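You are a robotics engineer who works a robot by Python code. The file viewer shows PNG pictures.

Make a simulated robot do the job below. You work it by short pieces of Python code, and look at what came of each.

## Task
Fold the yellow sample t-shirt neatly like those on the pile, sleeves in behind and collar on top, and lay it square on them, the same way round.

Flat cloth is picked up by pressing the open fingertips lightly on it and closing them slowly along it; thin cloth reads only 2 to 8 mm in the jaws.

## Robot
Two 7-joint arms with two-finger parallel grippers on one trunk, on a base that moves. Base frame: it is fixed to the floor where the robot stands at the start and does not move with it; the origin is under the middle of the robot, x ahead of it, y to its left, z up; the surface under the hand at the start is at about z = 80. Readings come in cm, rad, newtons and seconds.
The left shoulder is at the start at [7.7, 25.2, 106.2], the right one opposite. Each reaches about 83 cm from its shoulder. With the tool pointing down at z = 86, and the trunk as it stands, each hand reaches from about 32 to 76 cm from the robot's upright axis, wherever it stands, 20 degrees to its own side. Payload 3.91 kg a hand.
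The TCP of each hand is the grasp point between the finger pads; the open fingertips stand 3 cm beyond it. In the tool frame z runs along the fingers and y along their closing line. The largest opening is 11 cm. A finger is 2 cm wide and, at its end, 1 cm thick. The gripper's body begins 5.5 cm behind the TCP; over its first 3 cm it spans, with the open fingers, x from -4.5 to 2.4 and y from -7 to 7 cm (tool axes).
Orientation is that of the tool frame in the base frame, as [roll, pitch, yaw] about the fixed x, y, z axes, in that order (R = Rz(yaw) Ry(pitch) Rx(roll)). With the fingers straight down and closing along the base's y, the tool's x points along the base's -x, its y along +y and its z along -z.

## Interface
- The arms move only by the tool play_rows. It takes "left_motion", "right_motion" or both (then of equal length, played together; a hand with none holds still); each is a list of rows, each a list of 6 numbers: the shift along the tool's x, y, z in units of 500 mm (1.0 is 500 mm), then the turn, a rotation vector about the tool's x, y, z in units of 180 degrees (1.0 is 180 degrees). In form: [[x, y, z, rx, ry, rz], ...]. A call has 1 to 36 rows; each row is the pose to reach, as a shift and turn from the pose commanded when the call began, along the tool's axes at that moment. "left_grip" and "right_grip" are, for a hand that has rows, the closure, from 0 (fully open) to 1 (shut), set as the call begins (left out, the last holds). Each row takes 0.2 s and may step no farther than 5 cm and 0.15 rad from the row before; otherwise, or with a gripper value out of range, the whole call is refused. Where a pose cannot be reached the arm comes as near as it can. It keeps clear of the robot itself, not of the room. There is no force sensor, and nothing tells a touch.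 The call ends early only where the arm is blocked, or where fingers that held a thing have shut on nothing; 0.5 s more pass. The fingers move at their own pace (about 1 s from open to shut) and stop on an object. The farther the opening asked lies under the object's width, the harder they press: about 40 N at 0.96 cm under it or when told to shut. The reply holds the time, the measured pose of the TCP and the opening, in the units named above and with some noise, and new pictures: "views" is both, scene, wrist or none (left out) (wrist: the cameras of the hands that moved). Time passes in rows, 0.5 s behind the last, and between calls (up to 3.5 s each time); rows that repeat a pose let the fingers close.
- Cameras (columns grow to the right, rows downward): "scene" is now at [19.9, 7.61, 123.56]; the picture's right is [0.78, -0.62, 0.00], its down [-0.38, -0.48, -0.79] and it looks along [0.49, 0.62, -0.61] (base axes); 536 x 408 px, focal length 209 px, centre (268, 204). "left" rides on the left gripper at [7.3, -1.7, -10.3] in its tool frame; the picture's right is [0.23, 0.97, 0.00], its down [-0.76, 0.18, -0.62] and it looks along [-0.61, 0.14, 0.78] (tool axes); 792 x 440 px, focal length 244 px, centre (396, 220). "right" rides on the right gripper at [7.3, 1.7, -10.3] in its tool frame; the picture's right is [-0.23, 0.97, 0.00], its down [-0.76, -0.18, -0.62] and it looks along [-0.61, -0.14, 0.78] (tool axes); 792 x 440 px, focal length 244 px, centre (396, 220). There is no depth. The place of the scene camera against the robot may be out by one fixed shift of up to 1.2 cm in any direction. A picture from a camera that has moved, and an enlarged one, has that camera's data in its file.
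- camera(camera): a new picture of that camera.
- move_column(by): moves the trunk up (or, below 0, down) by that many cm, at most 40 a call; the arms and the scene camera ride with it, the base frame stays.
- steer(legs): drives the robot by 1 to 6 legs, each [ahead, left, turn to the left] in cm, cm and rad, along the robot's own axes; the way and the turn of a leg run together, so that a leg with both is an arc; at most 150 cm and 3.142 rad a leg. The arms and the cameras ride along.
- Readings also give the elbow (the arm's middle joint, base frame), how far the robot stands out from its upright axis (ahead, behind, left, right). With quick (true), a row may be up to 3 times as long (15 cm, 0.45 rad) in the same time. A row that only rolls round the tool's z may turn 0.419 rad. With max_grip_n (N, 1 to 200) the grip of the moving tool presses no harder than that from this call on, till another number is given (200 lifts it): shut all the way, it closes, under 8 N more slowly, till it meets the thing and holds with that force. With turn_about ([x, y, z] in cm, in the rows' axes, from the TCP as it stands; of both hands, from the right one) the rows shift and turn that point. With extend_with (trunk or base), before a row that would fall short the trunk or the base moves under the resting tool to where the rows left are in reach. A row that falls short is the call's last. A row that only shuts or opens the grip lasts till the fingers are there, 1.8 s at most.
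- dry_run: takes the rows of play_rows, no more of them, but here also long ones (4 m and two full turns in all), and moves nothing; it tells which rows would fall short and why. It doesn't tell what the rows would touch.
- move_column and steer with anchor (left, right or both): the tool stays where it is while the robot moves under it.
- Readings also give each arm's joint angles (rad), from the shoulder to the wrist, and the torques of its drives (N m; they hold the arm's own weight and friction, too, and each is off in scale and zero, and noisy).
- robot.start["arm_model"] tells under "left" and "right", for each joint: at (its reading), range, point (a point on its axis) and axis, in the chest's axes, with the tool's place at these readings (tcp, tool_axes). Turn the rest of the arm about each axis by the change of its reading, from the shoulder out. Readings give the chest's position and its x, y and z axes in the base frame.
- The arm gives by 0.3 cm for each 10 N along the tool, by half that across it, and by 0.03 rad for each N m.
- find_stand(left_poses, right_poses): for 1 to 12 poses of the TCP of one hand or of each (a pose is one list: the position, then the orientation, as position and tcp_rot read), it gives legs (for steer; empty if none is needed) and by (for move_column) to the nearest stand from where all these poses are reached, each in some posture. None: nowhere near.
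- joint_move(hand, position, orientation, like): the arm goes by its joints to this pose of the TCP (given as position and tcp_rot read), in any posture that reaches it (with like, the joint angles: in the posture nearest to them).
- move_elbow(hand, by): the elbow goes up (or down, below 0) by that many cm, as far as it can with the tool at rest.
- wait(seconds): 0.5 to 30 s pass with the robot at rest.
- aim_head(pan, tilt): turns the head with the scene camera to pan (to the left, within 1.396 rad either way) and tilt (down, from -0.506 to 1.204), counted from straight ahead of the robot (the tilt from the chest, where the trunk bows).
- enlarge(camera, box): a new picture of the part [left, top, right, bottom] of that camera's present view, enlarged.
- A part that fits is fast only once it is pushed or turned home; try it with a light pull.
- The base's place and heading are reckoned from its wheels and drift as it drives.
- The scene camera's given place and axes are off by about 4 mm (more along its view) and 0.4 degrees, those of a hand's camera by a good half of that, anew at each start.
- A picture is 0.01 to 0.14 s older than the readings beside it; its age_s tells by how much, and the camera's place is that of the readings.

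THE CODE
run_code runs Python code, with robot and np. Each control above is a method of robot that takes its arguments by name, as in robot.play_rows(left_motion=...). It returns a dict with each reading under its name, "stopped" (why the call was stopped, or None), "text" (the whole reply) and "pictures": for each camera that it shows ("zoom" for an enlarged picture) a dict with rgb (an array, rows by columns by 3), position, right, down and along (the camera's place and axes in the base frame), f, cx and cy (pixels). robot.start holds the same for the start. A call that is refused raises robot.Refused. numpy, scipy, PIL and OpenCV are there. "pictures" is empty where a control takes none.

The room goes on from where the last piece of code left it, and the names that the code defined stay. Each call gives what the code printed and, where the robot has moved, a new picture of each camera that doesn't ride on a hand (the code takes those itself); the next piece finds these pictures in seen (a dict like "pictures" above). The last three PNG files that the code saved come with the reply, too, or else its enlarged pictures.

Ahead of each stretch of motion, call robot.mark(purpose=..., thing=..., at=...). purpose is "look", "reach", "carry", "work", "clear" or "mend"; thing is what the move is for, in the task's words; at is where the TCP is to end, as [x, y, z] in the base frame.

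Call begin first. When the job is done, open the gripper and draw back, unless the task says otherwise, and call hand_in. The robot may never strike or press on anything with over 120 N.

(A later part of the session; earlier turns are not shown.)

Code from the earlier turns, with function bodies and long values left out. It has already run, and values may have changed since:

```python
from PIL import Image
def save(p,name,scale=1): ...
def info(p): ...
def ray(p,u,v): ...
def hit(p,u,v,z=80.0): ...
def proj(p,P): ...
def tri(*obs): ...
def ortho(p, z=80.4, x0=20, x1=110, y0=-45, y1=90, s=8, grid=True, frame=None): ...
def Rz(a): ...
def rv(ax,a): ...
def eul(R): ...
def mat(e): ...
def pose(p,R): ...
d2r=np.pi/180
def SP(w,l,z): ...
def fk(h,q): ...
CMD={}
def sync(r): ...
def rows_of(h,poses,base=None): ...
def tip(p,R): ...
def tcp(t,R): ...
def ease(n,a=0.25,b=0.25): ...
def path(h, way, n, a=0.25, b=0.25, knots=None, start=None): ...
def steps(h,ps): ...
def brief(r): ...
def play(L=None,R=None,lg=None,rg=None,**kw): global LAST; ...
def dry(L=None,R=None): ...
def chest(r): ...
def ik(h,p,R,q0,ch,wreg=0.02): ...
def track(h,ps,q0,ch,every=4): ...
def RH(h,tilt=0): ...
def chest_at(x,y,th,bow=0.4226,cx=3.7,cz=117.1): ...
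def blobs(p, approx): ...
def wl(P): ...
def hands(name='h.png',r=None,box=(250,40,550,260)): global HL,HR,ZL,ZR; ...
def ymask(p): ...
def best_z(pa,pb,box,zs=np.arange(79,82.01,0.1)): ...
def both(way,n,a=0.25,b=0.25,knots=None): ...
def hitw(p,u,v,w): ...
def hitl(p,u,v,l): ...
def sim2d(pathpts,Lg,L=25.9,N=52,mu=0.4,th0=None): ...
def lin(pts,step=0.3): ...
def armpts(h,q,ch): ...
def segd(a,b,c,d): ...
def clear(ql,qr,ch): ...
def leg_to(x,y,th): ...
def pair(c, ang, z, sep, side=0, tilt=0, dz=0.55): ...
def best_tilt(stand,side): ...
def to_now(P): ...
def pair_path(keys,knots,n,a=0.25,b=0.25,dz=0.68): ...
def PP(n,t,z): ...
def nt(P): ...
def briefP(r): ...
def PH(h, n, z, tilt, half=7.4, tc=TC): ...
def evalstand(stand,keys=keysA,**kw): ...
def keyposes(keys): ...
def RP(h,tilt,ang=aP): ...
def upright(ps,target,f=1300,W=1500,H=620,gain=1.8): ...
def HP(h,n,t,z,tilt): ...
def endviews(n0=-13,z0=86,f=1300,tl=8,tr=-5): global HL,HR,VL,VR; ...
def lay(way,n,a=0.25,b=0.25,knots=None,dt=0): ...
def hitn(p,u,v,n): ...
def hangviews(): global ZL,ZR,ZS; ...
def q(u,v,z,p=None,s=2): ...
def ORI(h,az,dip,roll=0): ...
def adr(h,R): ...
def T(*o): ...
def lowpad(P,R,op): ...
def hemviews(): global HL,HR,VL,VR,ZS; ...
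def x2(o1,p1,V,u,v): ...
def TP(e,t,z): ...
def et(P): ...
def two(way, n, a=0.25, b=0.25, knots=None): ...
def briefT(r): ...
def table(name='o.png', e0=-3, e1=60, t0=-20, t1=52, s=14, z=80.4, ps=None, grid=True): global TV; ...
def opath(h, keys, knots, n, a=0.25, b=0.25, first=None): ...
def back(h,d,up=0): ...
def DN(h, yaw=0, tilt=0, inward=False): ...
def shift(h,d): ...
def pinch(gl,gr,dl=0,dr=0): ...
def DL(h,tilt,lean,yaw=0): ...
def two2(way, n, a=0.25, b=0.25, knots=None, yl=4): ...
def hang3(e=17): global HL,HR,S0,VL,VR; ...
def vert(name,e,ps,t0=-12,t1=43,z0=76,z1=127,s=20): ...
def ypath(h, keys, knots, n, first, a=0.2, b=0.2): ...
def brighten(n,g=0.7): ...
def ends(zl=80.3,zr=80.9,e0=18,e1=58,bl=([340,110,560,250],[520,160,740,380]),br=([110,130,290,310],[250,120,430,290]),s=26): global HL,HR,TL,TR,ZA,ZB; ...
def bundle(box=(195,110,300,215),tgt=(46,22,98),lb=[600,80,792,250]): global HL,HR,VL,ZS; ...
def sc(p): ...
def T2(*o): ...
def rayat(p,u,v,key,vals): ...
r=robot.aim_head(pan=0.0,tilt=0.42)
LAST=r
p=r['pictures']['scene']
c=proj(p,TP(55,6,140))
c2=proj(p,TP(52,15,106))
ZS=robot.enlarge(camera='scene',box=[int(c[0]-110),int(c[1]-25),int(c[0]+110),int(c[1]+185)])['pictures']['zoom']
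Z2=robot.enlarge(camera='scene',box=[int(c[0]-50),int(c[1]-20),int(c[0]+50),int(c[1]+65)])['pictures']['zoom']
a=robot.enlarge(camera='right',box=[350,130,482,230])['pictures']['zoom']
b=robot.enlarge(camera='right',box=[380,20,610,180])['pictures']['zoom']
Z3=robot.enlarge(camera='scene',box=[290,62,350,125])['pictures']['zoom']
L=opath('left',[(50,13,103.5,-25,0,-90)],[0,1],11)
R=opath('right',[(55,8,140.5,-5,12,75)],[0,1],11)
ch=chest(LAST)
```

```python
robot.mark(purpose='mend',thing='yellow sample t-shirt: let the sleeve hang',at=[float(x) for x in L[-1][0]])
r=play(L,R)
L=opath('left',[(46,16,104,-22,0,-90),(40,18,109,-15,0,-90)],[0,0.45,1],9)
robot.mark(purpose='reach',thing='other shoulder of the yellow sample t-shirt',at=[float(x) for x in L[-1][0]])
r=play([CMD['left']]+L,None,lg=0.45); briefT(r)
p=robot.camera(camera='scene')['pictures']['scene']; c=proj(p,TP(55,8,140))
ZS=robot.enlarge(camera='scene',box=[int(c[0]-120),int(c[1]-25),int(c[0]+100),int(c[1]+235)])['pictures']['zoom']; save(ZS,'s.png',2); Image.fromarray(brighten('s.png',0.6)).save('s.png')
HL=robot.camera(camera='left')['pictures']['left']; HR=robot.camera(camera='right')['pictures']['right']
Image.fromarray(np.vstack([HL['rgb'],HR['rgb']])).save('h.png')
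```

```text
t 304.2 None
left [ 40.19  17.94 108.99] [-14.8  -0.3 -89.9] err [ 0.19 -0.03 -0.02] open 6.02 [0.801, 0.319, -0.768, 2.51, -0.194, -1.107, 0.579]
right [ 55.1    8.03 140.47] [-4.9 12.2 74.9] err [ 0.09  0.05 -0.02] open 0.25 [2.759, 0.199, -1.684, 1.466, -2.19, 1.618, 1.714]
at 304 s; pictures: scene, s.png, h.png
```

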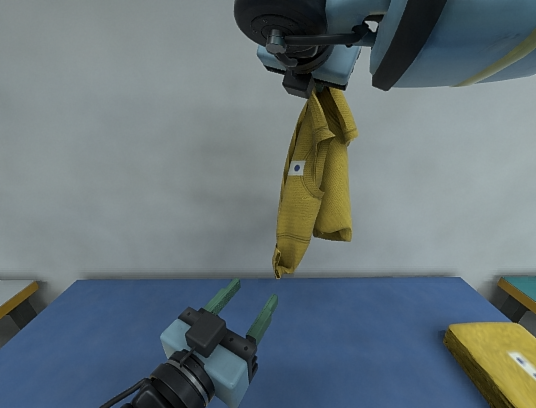

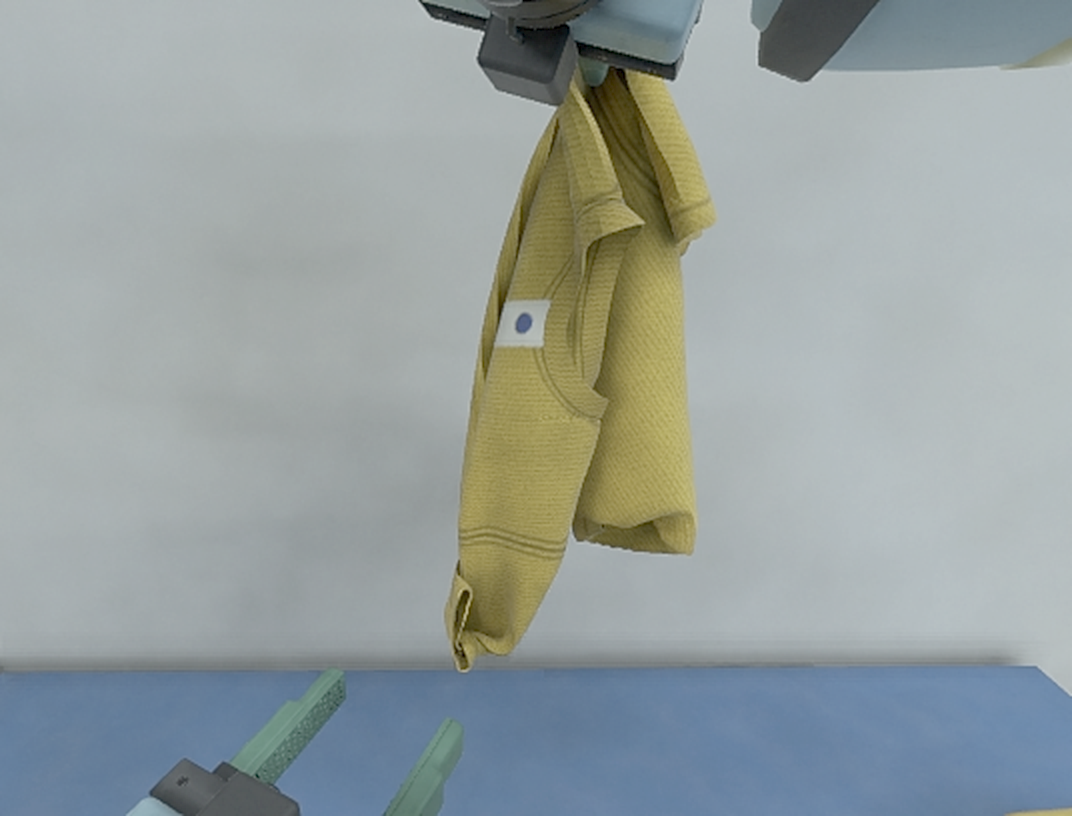

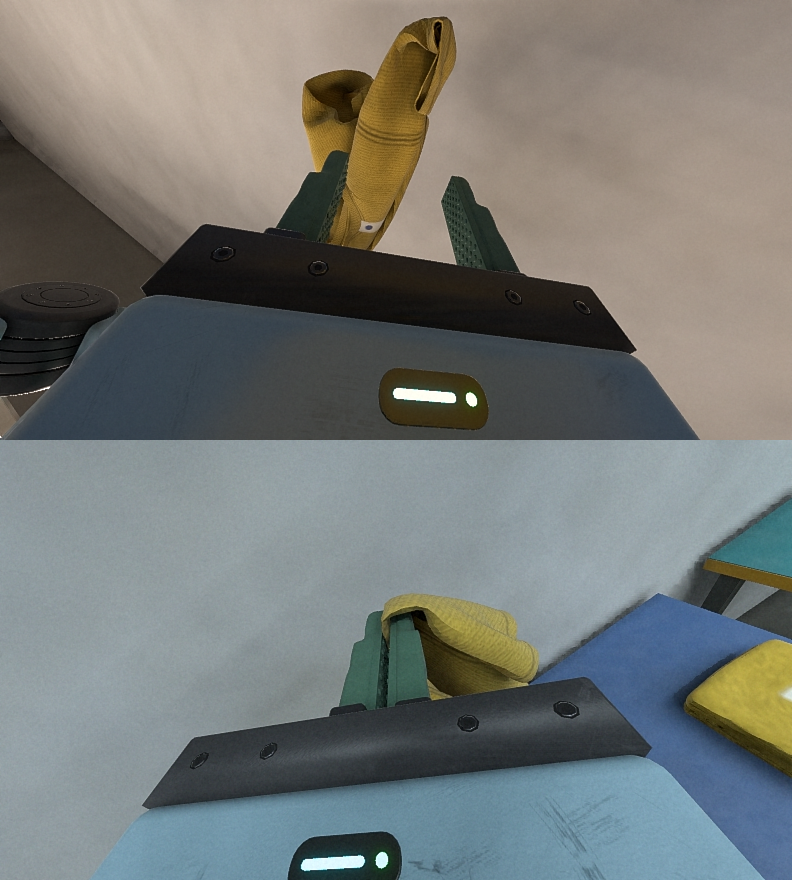

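```python
ZS=robot.enlarge(camera='scene',box=[240,80,390,290])['pictures']['zoom']; save(ZS,'s.png',2.4); Image.fromarray(brighten('s.png',0.6)).save('s.png')
HH=robot.camera(camera='left')['pictures']['left']; a=[robot.enlarge(camera='left',box=b)['pictures']['zoom'] for b in ([260,0,500,135],[260,120,500,255])]
VH=upright([HH]+a,TP(53,10,114),f=900,W=900,H=1000,gain=1.8); save(VH,'vh.png'); print(et(HH['position']),ZS['rgb'].shape)
```

```text
[ 27.81  22.81 101.69] (408, 536, 3)
at 304 s; pictures: s.png, vh.png
```

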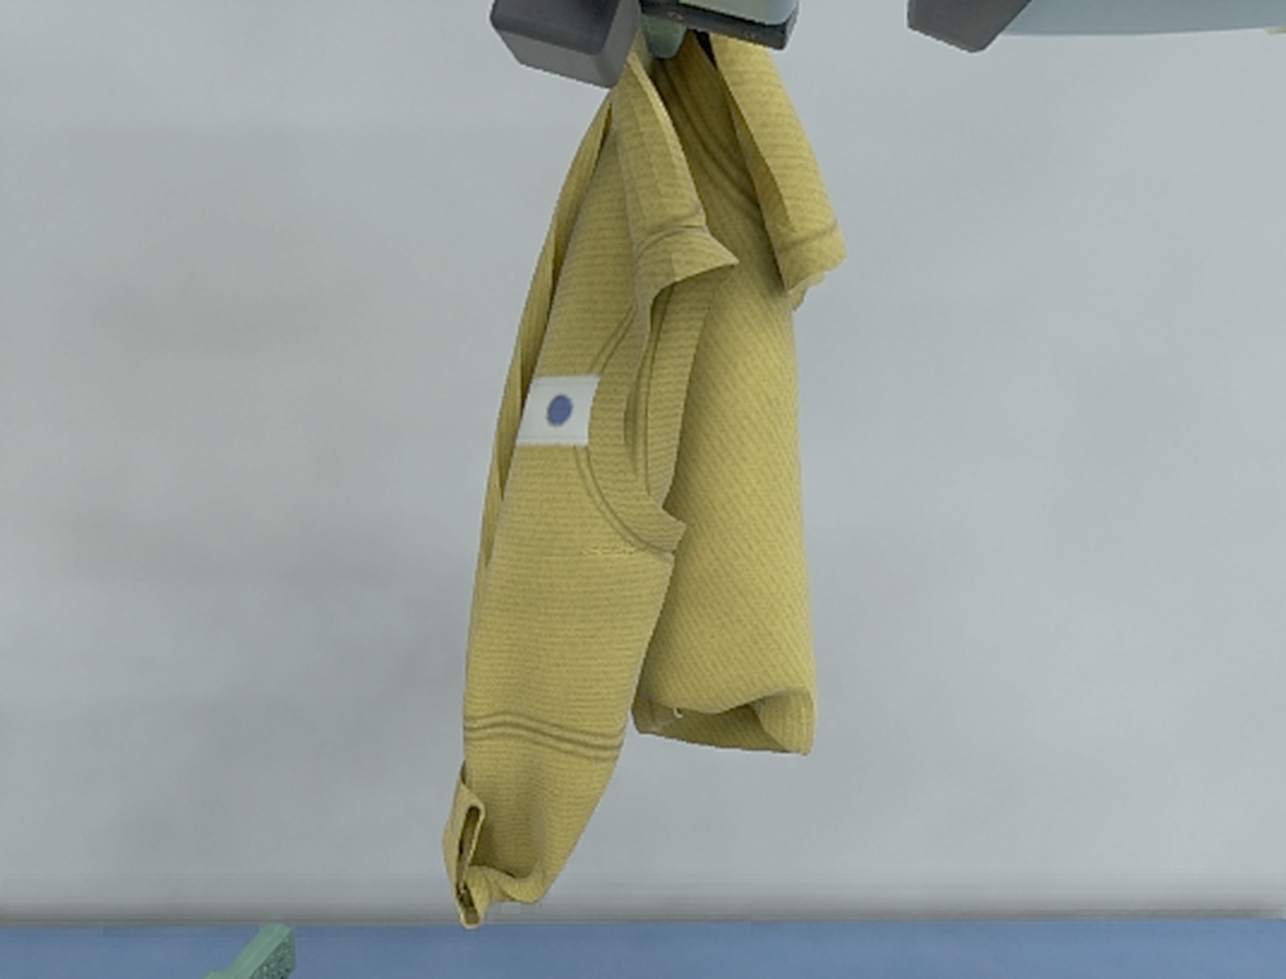

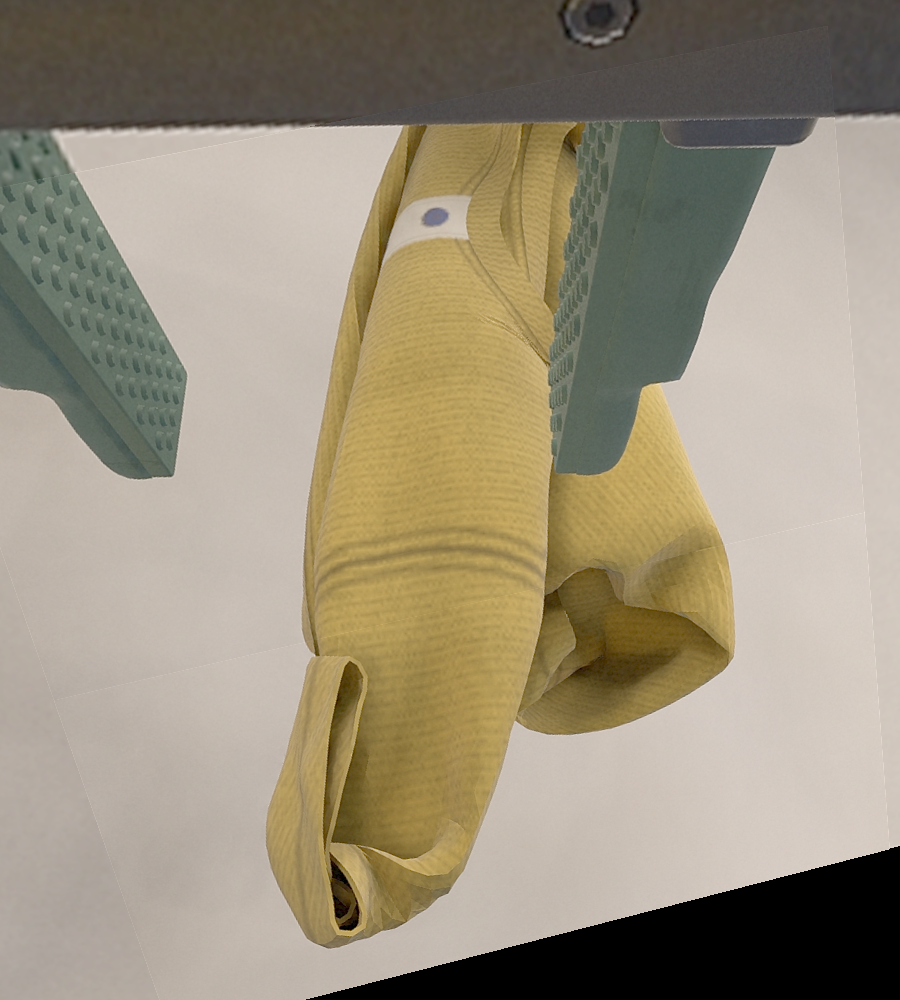

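```python
S=sc(ZS); k=2.4
def tt(a,b): return T2((S,a[0]/k,a[1]/k),(VH,b[0],b[1]))
print('dot',tt((560,410),(435,216)))
print('seam top',tt((622,750),(546,572)))
print('seam left',tt((467,726),(317,578)))
print('seam mid',tt((530,727),(435,548)))
print('cuff top',tt((480,803),(360,663)))
print('sleeve bottom',tt((472,925),(340,945)))
print('tube corner',tt((808,752),(733,655)))
print('collar seam',tt((672,555),(548,362)))
```

```text
dot (array([ 53.18,  10.61, 126.22]), [[0.4, 0.1], [-0.9, -0.4]])
seam top (array([ 51.53,   7.25, 111.4 ]), [[0.4, 0.3], [-1.4, -0.5]])
seam left (array([ 54.29,  14.06, 110.93]), [[-0.6, -0.2], [2.3, 0.8]])
seam mid (array([ 52.41,  11.08, 111.94]), [[1.9, 0.9], [-6.4, -2.2]])
cuff top (array([ 52.4 ,  13.35, 107.89]), [[0.6, 0.3], [-2.2, -0.7]])
sleeve bottom (array([ 52.48,  13.56, 100.44]), [[0.6, 0.3], [-2.7, -1.0]])
tube corner (array([ 53.13,  -1.91, 110.04]), [[1.8, 1.4], [-6.1, -1.9]])
collar seam (array([ 52.5 ,   5.89, 120.38]), [[-1.1, -0.5], [2.9, 0.9]])
at 304 s; pictures: none, as the robot has not moved
```

```python
ch=chest(LAST)
for key in [(55,6,132,0,35,-10),(55,6,128,0,50,-20),(55,6,128,10,60,-30),(50,4,126,0,60,-30),(55,0,128,-10,45,-20),(52,6,126,15,70,-40)]:
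    R=opath('right',[key],[0,1],20); q=np.array(LAST['right_joint angles'])
    for p_,R_ in R: q,e1,e2,el=ik('right',p_,R_,q,ch)
    print(key,q.round(2),round(e1,2),round(e2,3),el.round(0))
print(adr('right',DN('right',0,30)),adr('right',DN('right',-30,30)))
```

```text
(55, 6, 132, 0, 35, -10) [ 2.47  0.29 -1.34  1.48 -2.1   1.78  3.  ] 0.0 0.0 [ 65.  -1. 132.]
(55, 6, 128, 0, 50, -20) [ 2.24  0.18 -1.01  1.33 -2.22  2.01  3.  ] 0.07 0.004 [ 67.   3. 126.]
(55, 6, 128, 10, 60, -30) [ 2.31  0.2  -1.05  1.18 -1.98  1.95  3.  ] 0.0 0.0 [ 67.   2. 128.]
(50, 4, 126, 0, 60, -30) [ 2.32  0.27 -1.09  1.28 -1.91  2.01  3.  ] 3.39 0.204 [ 67.  -0. 128.]
(55, 0, 128, -10, 45, -20) [ 2.23  0.3  -1.04  1.41 -2.3   2.01  3.  ] 1.37 0.077 [ 68.  -1. 126.]
(52, 6, 126, 15, 70, -40) [ 2.34  0.18 -1.08  1.06 -1.8   2.01  3.  ] 1.47 0.082 [ 66.   3. 129.]
[13.6 60.  -0. ] [ 13.6  60.  -30. ]
at 304 s; pictures: none, as the robot has not moved
```

```python
R=opath('right',[(55,7,132,0,35,-8)],[0,1],15)
L=opath('left',[(42,15,101,-5,0,-90)],[0,1],15)
print(steps('left',L),steps('right',R))
d=robot.dry_run(left_motion=rows_of('left',L),right_motion=rows_of('right',R))['text']; print(d)
if 'every row is in reach' in d:
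    robot.mark(purpose='mend',thing='yellow sample t-shirt: turn its other shoulder to the left hand',at=[float(x) for x in R[-1][0]])
    r=play(L,R); briefT(r)
```

```text
(np.float64(0.73), 0.014) (np.float64(0.62), 0.121)
every row is in reach
time_s: 307.1
left_position: [66.6, 35.1, 106.7]
left_tcp_rot: [0.951, 1.553, 0.754]
left_opening: 6.02
left_joint angles: [0.81, 0.333, -0.869, 2.445, -0.367, -1.093, 0.695]
left_joint torques: [6.69, -0.67, 2.63, 2.7, -0.44, 0.35, 0.19]
left_elbow: [35.39, 59.49, 87.28]
right_position: [82.61, 28.6, 138.6]
right_tcp_rot: [-2.06, -0.742, -1.281]
right_opening: 0.25
right_joint angles: [2.655, 0.234, -1.548, 1.475, -2.166, 1.682, 2.145]
right_joint torques: [15.64, 0.68, 7.97, -4.85, -0.96, -0.27, -0.12]
right_elbow: [61.89, 0.09, 136.7]
left joints allow a turn about the tool's z of: [5.585, -1.396]
right joints allow a turn about the tool's z of: [1.222, -5.236]
trunk travel left (down, up): [-42.5, 9.0]
robot x, y, heading: [24.09, 21.97, 0.237]
stands out: [62.0, 28.0, 42.0, 37.0]
chest position: [27.85, 22.77, 117.17]
chest axes: [[0.8878, 0.2122, -0.4085], [-0.2324, 0.9726, 0.0002], [0.3973, 0.0947, 0.9128]]
head pan, tilt: [0.002, 0.421]
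stopped in row 8 (left hand): the arm was blocked; the commanded pose is now the measured one
t 307.1 stopped in row 8 (left hand): the arm was blocked; the commanded pose is now the measured one
left [ 41.01  17.19 106.73] [-11.3  -0.6 -89.2] err [-1.43  2.22  5.7 ] open 6.02 [0.81, 0.333, -0.869, 2.445, -0.367, -1.093, 0.695]
right [ 55.01   7.56 137.56] [-3.2 20.3 46.1] err [-0.47  0.7   4.88] open 0.25 [2.655, 0.234, -1.548, 1.475, -2.166, 1.682, 2.145]
at 307 s; pictures: scene
```

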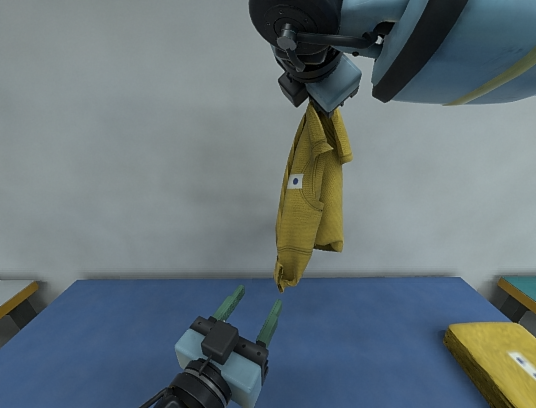

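```python
sync(LAST)
robot.mark(purpose='mend',thing='left elbow: lift it clear of the table',at=[float(x) for x in CMD['left'][0]])
r=robot.move_elbow(hand='left',by=22); LAST=r; briefT(r); print(r['left_elbow'],r['right_elbow'])
```

```text
t 309.5 None
left [ 41.02  17.22 106.7 ] [-11.5  -0.6 -89.2] err [ 0.01  0.04 -0.03] open 6.02 [1.777, 0.578, -1.775, 2.445, -0.38, -1.464, 1.621]
right [ 55.05   7.62 137.45] [-3.2 20.3 46.1] err [ 0.02  0.06 -0.11] open 0.25 [2.653, 0.234, -1.548, 1.475, -2.168, 1.681, 2.145]
[48.01, 69.7, 109.5] [61.89, 0.09, 136.7]
at 310 s; pictures: scene
```

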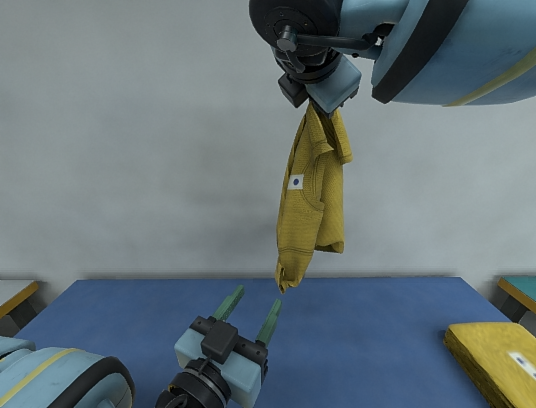

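```python
R=opath('right',[(55,7,134.5,0,33,-8)],[0,1],10)
print(steps('right',R))
d=robot.dry_run(right_motion=rows_of('right',R))['text']; print(d)
if 'every row is in reach' in d:
    robot.mark(purpose='mend',thing='yellow sample t-shirt: turn its other shoulder to the left hand',at=[float(x) for x in R[-1][0]])
    r=play(None,R); briefT(r); print(r['left_elbow'],r['right_elbow'])
```

```text
(np.float64(0.32), 0.116)
every row is in reach
t 311.9 None
left [ 41.02  17.2  106.72] [-11.6  -0.6 -89.2] err [ 0.01  0.02 -0.01] open 6.02 [1.777, 0.578, -1.773, 2.445, -0.38, -1.463, 1.62]
right [ 55.06   7.08 134.49] [-0.3 32.8 -8. ] err [ 0.04  0.1  -0.02] open 0.25 [2.498, 0.241, -1.325, 1.417, -2.14, 1.789, 2.936]
[48.01, 69.7, 109.5] [64.38, 0.42, 133.0]
at 312 s; pictures: scene
```

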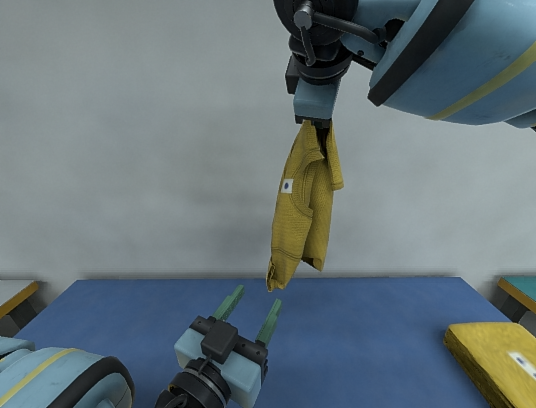

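```python
ZS=robot.enlarge(camera='scene',box=[230,105,390,315])['pictures']['zoom']; save(ZS,'s.png',2.4); Image.fromarray(brighten('s.png',0.6)).save('s.png')
HH=robot.camera(camera='left')['pictures']['left']; a=[robot.enlarge(camera='left',box=b)['pictures']['zoom'] for b in ([260,0,500,135],[260,120,500,255])]
VH=upright([HH]+a,TP(53,10,108),f=900,W=900,H=1000,gain=1.8); save(VH,'vh.png'); print(et(HH['position']),ZS['rgb'].shape)
```

```text
[28.44 21.46 99.33] (408, 536, 3)
at 313 s; pictures: s.png, vh.png
```

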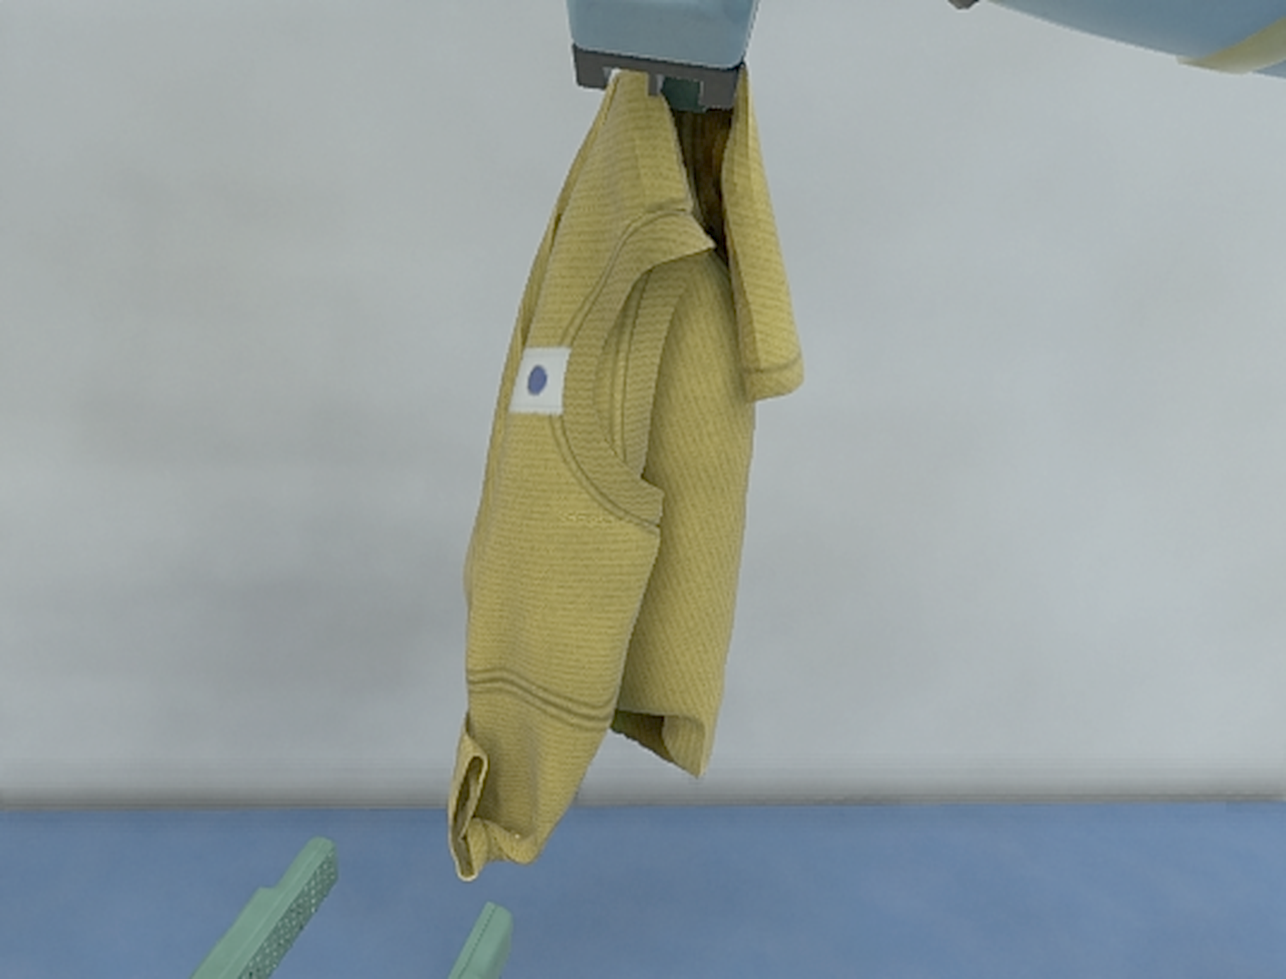

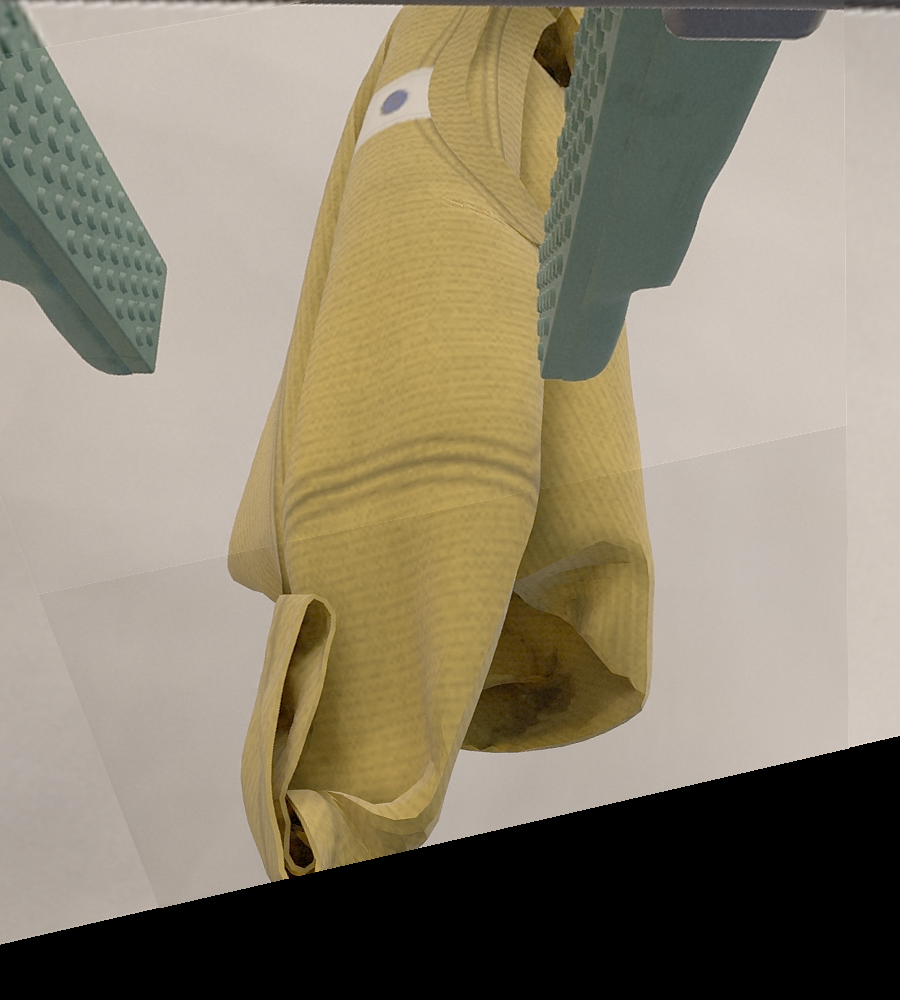

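```python
S=sc(ZS); k=2.4
print('dot',tt((537,380),(395,101)))
print('seam top',tt((611,722),(537,487)))
print('seam left',tt((468,680),(289,520)))
print('cuff top',tt((485,760),(330,607)))
print('tube corner',tt((702,776),(643,708)))
print('collar seam',tt((660,530),(541,246)))
a=robot.enlarge(camera='left',box=[370,0,490,80])['pictures']['zoom']; save(a,'a.png',1.5); Image.fromarray(brighten('a.png',0.6)).save('a.png')
b=robot.enlarge(camera='scene',box=[255,250,305,298])['pictures']['zoom']; save(b,'b.png',1.8); Image.fromarray(brighten('b.png',0.6)).save('b.png')
```

```text
dot (array([ 53.01,  12.26, 122.64]), [[1.0, 0.3], [-2.8, -1.1]])
seam top (array([ 50.  ,   8.71, 107.73]), [[0.9, 0.5], [-3.5, -0.9]])
seam left (array([ 54.04,  14.94, 107.02]), [[0.6, 0.2], [-2.6, -0.7]])
cuff top (array([ 51.85,  14.2 , 104.05]), [[0.3, 0.1], [-1.5, -0.4]])
tube corner (array([ 53.03,   3.26, 101.87]), [[1.4, 1.1], [-5.9, -1.9]])
collar seam (array([ 51.1 ,   7.34, 116.84]), [[-1.2, -0.5], [3.5, 0.9]])
at 313 s; pictures: a.png, b.png
```

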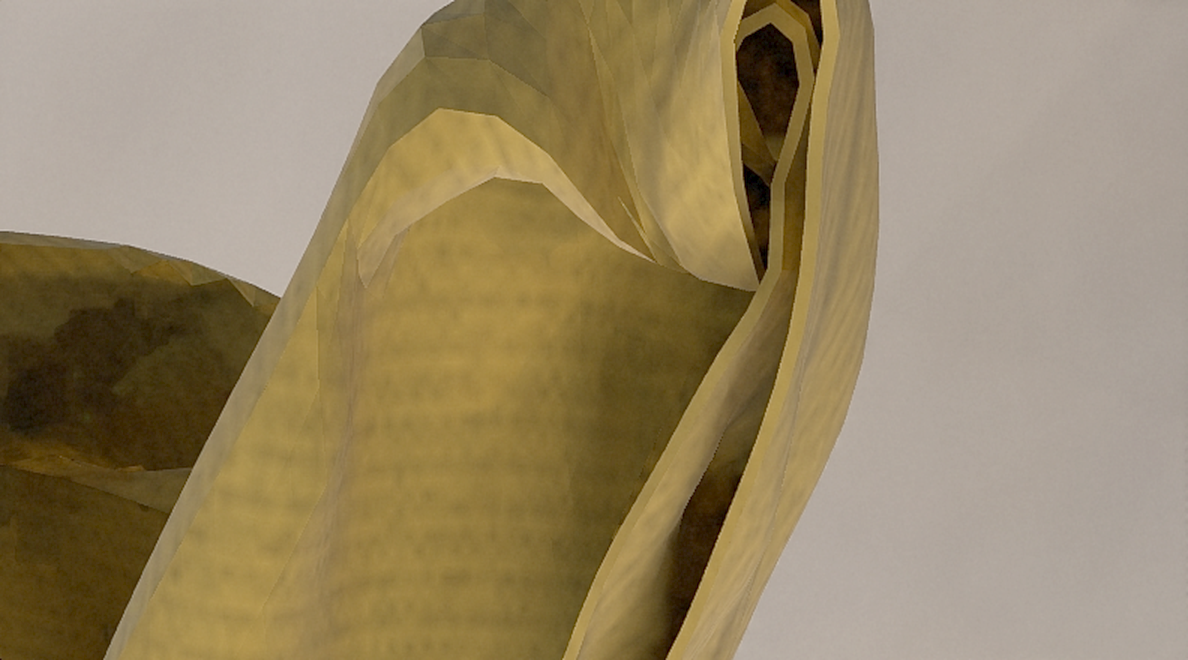

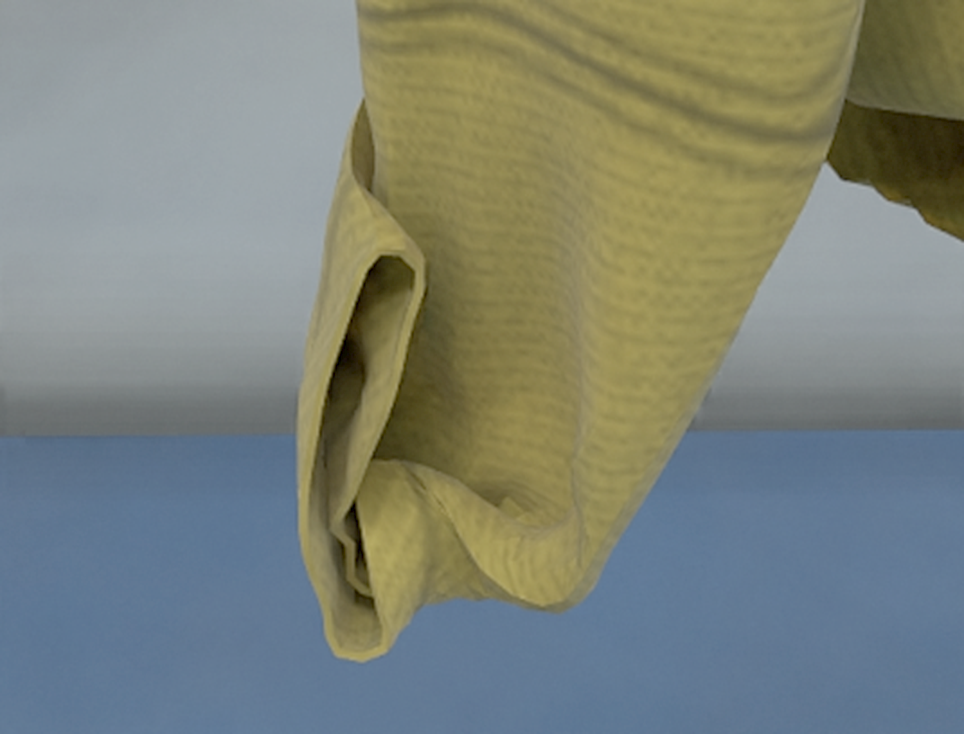

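```python
ch=chest(LAST)
def trk(h,ps,q0,ch):
    q=np.array(q0); lo=1e9; worst=0
    for p_,R_ in ps:
        q,e1,e2,el=ik(h,p_,R_,q,ch); lo=min(lo,el[2]); worst=max(worst,e1+10*e2)
    print(h,q.round(2),'err',round(worst,2),'elbow',et(el),'lowest',round(lo,1)); return q
for az in (35,45,55,62):
    d=np.array([np.cos((az-13.6)*d2r),np.sin((az-13.6)*d2r)]); E=np.array([50,8.7])
    a=E-4*d; b=E+2.7*d
    L=opath('left',[(a[0],a[1],108,az,0,-90),(b[0],b[1],108,az,0,-90)],[0,0.75,1],20); print(az,end=' '); trk('left',L,LAST['left_joint angles'],ch)
```

```text
35 left [ 1.41 -0.21 -1.24  1.47 -0.74 -1.83  1.23] err 0.0 elbow [26.85 30.93 99.68] lowest 97.9
45 left [ 1.4  -0.32 -1.18  1.29 -0.86 -1.91  1.23] err 0.49 elbow [ 25.69  27.47 100.23] lowest 96.7
55 left [ 1.46 -0.4  -1.19  1.11 -0.85 -2.01  1.29] err 3.6 elbow [ 25.59  25.17 102.28] lowest 96.2
62 left [ 1.43 -0.4  -1.15  1.09 -0.93 -2.01  1.28] err 5.75 elbow [ 25.3   25.21 101.72] lowest 95.9
at 313 s; pictures: none, as the robot has not moved
```

```python
az=36; d=np.array([np.cos((az-13.6)*d2r),np.sin((az-13.6)*d2r)]); lf=np.array([-d[1],d[0]]); E=np.array([50,8.7])
a=E-4*d+0.7*lf; b=E+2.7*d+0.7*lf
L=opath('left',[(a[0],a[1],108,az,0,-90),(b[0],b[1],108,az,0,-90)],[0,0.75,1],16); print(steps('left',L)); dry(L,None)
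L=opath('left',[(a[0],a[1],108,az,0,-90)],[0,1],11); print(steps('left',L)); trk('left',L,LAST['left_joint angles'],ch)
```

```text
(np.float64(2.0), 0.123)
every row is in reach
(np.float64(1.45), 0.092)
left [ 1.38 -0.27 -1.32  1.57 -0.81 -2.01  1.17] err 0.0 elbow [25.55 28.94 98.92] lowest 98.9
at 313 s; pictures: scene
```

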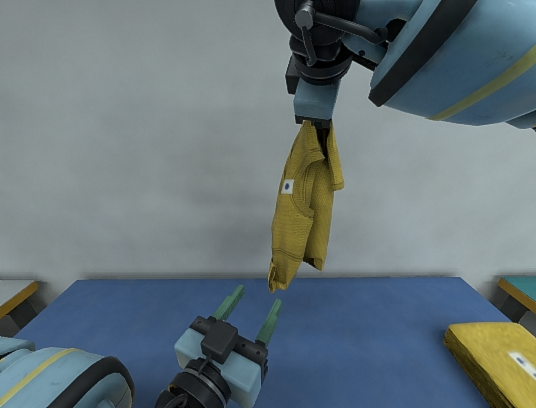

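```python
az=33; d=np.array([np.cos((az-13.6)*d2r),np.sin((az-13.6)*d2r)]); lf=np.array([-d[1],d[0]])
a=E-3.5*d+0.7*lf
L=opath('left',[(a[0],a[1],108,az,0,-90)],[0,1],11)
robot.mark(purpose='reach',thing='other shoulder of the yellow sample t-shirt',at=[float(x) for x in L[-1][0]])
r=play(L,None,lg=0.62); briefT(r); print(et(r['left_elbow']))
VH0=VH
HH=robot.camera(camera='left')['pictures']['left']; zz=[robot.enlarge(camera='left',box=b)['pictures']['zoom'] for b in ([260,0,500,135],[260,120,500,255])]
VH=upright([HH]+zz,TP(52,10,107),f=700,W=900,H=1000,gain=1.8); save(VH,'vh.png'); print(et(HH['position']))
ZS=robot.enlarge(camera='scene',box=[240,200,360,300])['pictures']['zoom']; save(ZS,'s.png',2.4); Image.fromarray(brighten('s.png',0.6)).save('s.png')
```

```text
t 315.4 None
left [ 46.42   8.24 107.95] [ 32.8   0.2 -89.9] err [-0.06  0.04 -0.04] open 4.23 [1.431, -0.215, -1.365, 1.634, -0.71, -2.011, 1.213]
right [ 55.02   7.05 134.41] [ 0.  32.8 -8.3] err [-0.    0.05 -0.09] open 0.25 [2.512, 0.246, -1.34, 1.421, -2.122, 1.778, 2.946]
[26.95 30.77 99.8 ]
[ 34.46   2.33 100.76]
at 316 s; pictures: scene, vh.png, s.png
```

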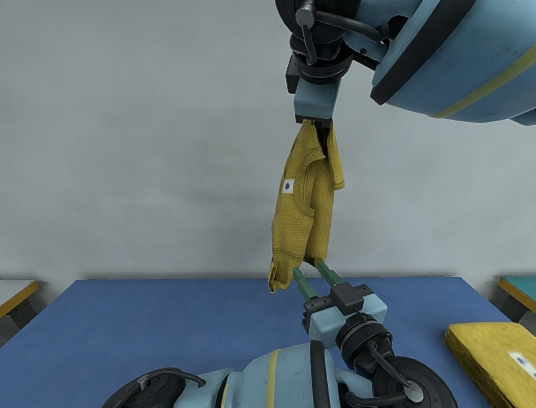

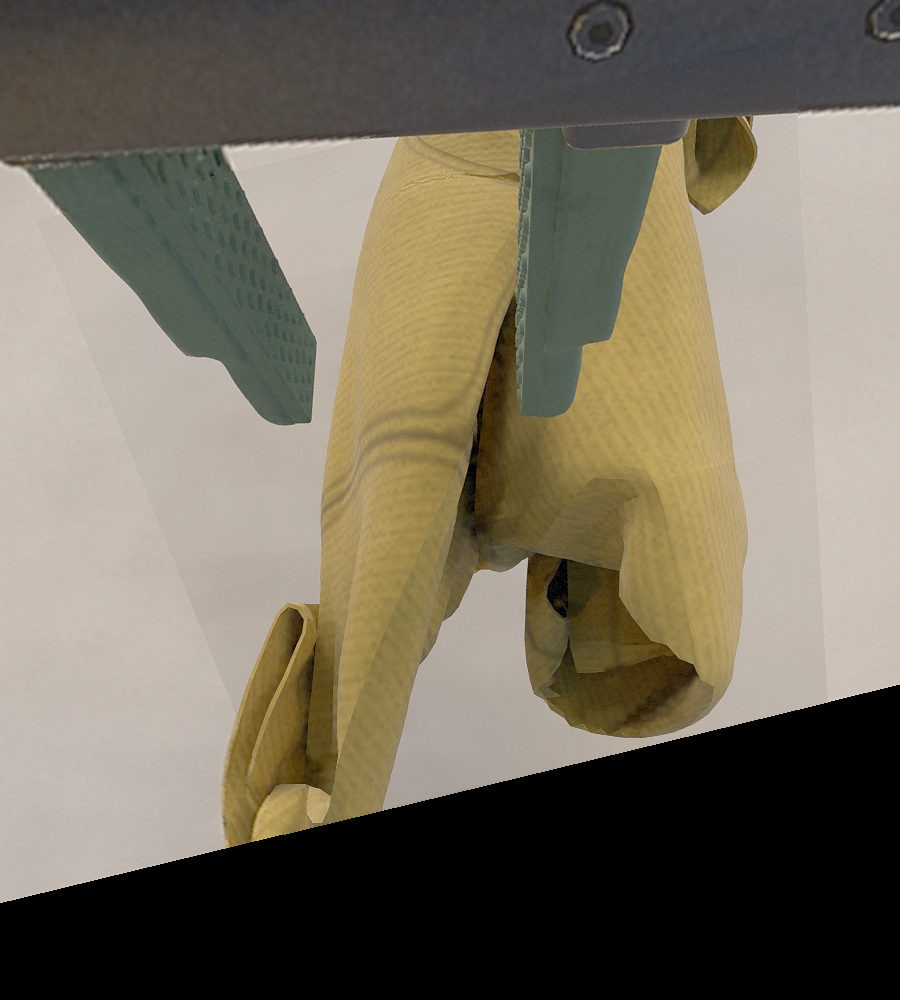

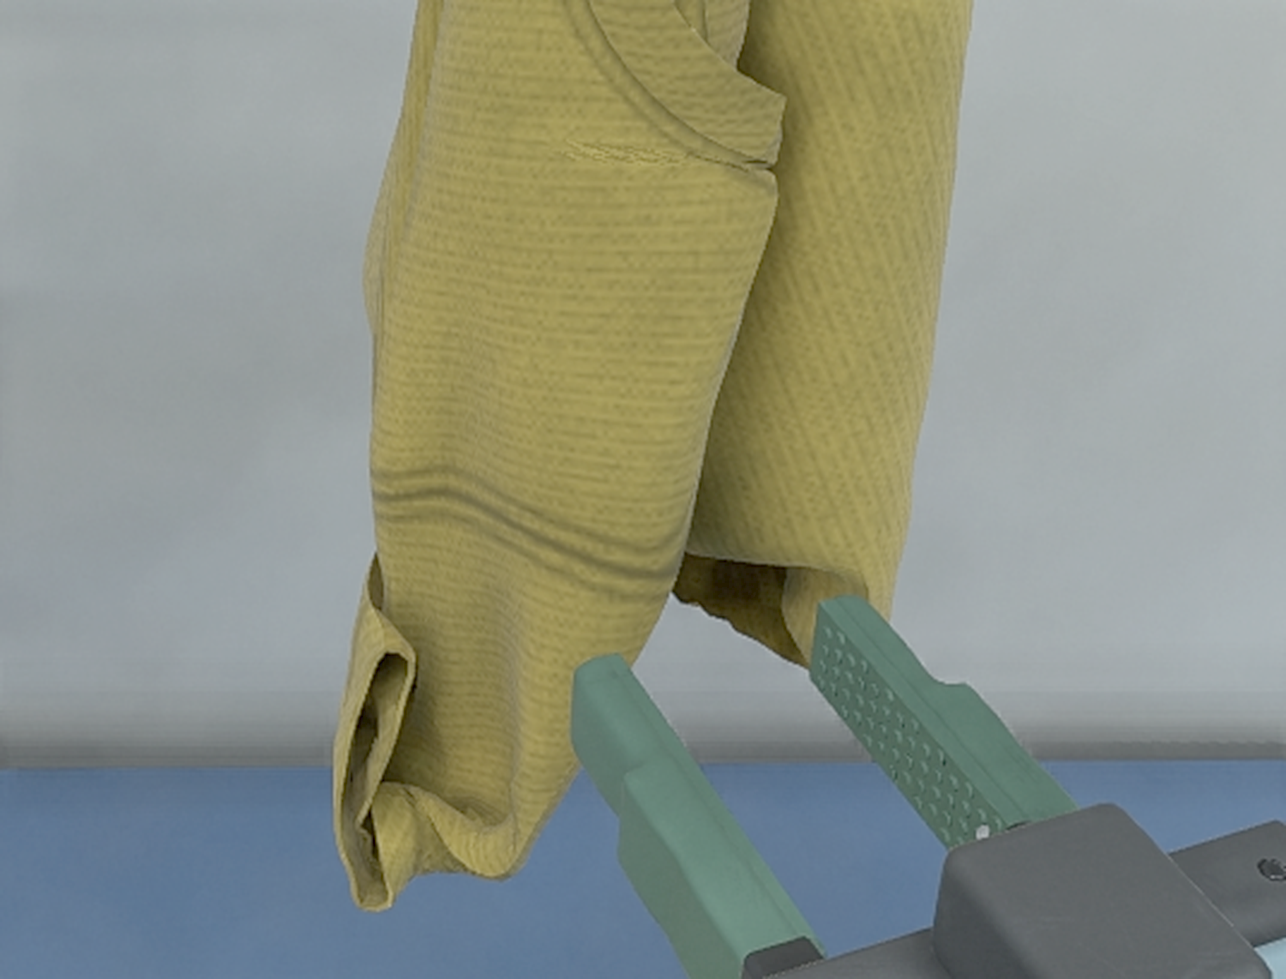

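```python
S=sc(ZS)
print('edge',T2((VH0,537,487),(VH,468,462)),T2((S,678/2.4,570/2.4),(VH,468,462)))
print('seam kink',T2((VH0,440,455),(VH,380,432)),T2((S,445/2.4,484/2.4),(VH,380,432)))
print('tube pucker',T2((VH0,603,543),(VH,597,478)),T2((VH0,643,548),(VH,650,480)))
print('tube corner',T2((VH0,643,700),(VH,715,690)))
print('hem notch',T2((VH0,513,592),(VH,535,553)))
for v in (350,400,460): print(v,rayat(VH,480 if v<420 else 468,v,'e',[49,50,51,52,55]))
```

```text
edge (array([ 50.  ,   8.65, 107.48]), [[-1.4, 7.4], [-1.1, -8.5]]) (array([ 50.64,   8.74, 107.57]), [[-2.7, 1.5], [5.1, -2.8]])
seam kink (array([ 50.44,  11.46, 108.58]), [[1.4, -5.5], [0.6, 5.7]]) (array([ 51.96,  13.  , 109.32]), [[10.4, -6.4], [-18.0, 9.0]])
tube pucker (array([ 51.12,   5.58, 106.69]), [[0.3, -1.6], [0.2, 2.0]]) (array([ 50.86,   4.27, 106.49]), [[-0.3, 2.1], [-0.3, -2.8]])
tube corner (array([ 52.42,   3.45, 101.81]), [[0.6, 6.4], [-1.7, -8.8]])
hem notch (array([ 52.95,   7.81, 105.33]), [[0.3, -3.2], [0.3, 3.6]])
350 [array([ 49.  ,   7.87, 109.79]), array([ 50.  ,   8.25, 110.41]), array([ 51.  ,   8.63, 111.03]), array([ 52.  ,   9.01, 111.65]), array([ 55.  ,  10.15, 113.51])]
400 [array([ 49.  ,   7.89, 108.41]), array([ 50.  ,   8.27, 108.93]), array([ 51.  ,   8.65, 109.46]), array([ 52.  ,   9.03, 109.98]), array([ 55.  ,  10.18, 111.56])]
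460 [array([ 49.  ,   8.22, 106.88]), array([ 50.  ,   8.62, 107.3 ]), array([ 51.  ,   9.03, 107.72]), array([ 52.  ,   9.43, 108.14]), array([ 55.  ,  10.64, 109.41])]
at 316 s; pictures: none, as the robot has not moved
```

```python
az=39; d=np.array([np.cos((az-13.6)*d2r),np.sin((az-13.6)*d2r)]); lf=np.array([-d[1],d[0]])
b=np.array([52.3,9.2])+2.1*lf
L=opath('left',[(b[0],b[1],108.3,az,0,-90)],[0,1],6); print(b,steps('left',L))
dd=robot.dry_run(left_motion=rows_of('left',L))['text']; print(dd)
if 'every row is in reach' in dd:
    robot.mark(purpose='reach',thing='other shoulder of the yellow sample t-shirt',at=[float(x) for x in L[-1][0]])
    r=play(L,None); briefT(r); print(et(r['left_elbow']))
    VH0=VH
    HH=robot.camera(camera='left')['pictures']['left']; zz=[robot.enlarge(camera='left',box=b_)['pictures']['zoom'] for b_ in ([260,0,500,135],[260,120,500,255])]
    VH=upright([HH]+zz,TP(52,10,107),f=700,W=900,H=1000,gain=1.8); save(VH,'vh.png'); print(et(HH['position']))
    ZS=robot.enlarge(camera='scene',box=[255,210,345,295])['pictures']['zoom']; save(ZS,'s.png',2.4); Image.fromarray(brighten('s.png',0.6)).save('s.png')
```

```text
[51.39923622 11.09700412] (np.float64(1.16), 0.021)
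every row is in reach
t 317.2 None
left [ 51.34  11.14 108.28] [ 39.2   0.  -89.9] err [-0.06  0.02 -0.02] open 4.23 [1.382, -0.223, -1.211, 1.491, -0.813, -1.894, 1.178]
right [ 55.03   7.06 134.42] [ 0.  32.8 -8.3] err [ 0.01  0.06 -0.08] open 0.25 [2.51, 0.246, -1.34, 1.421, -2.122, 1.777, 2.946]
[26.31 30.6  99.02]
[ 40.17   3.93 101.1 ]
at 318 s; pictures: scene, vh.png, s.png
```

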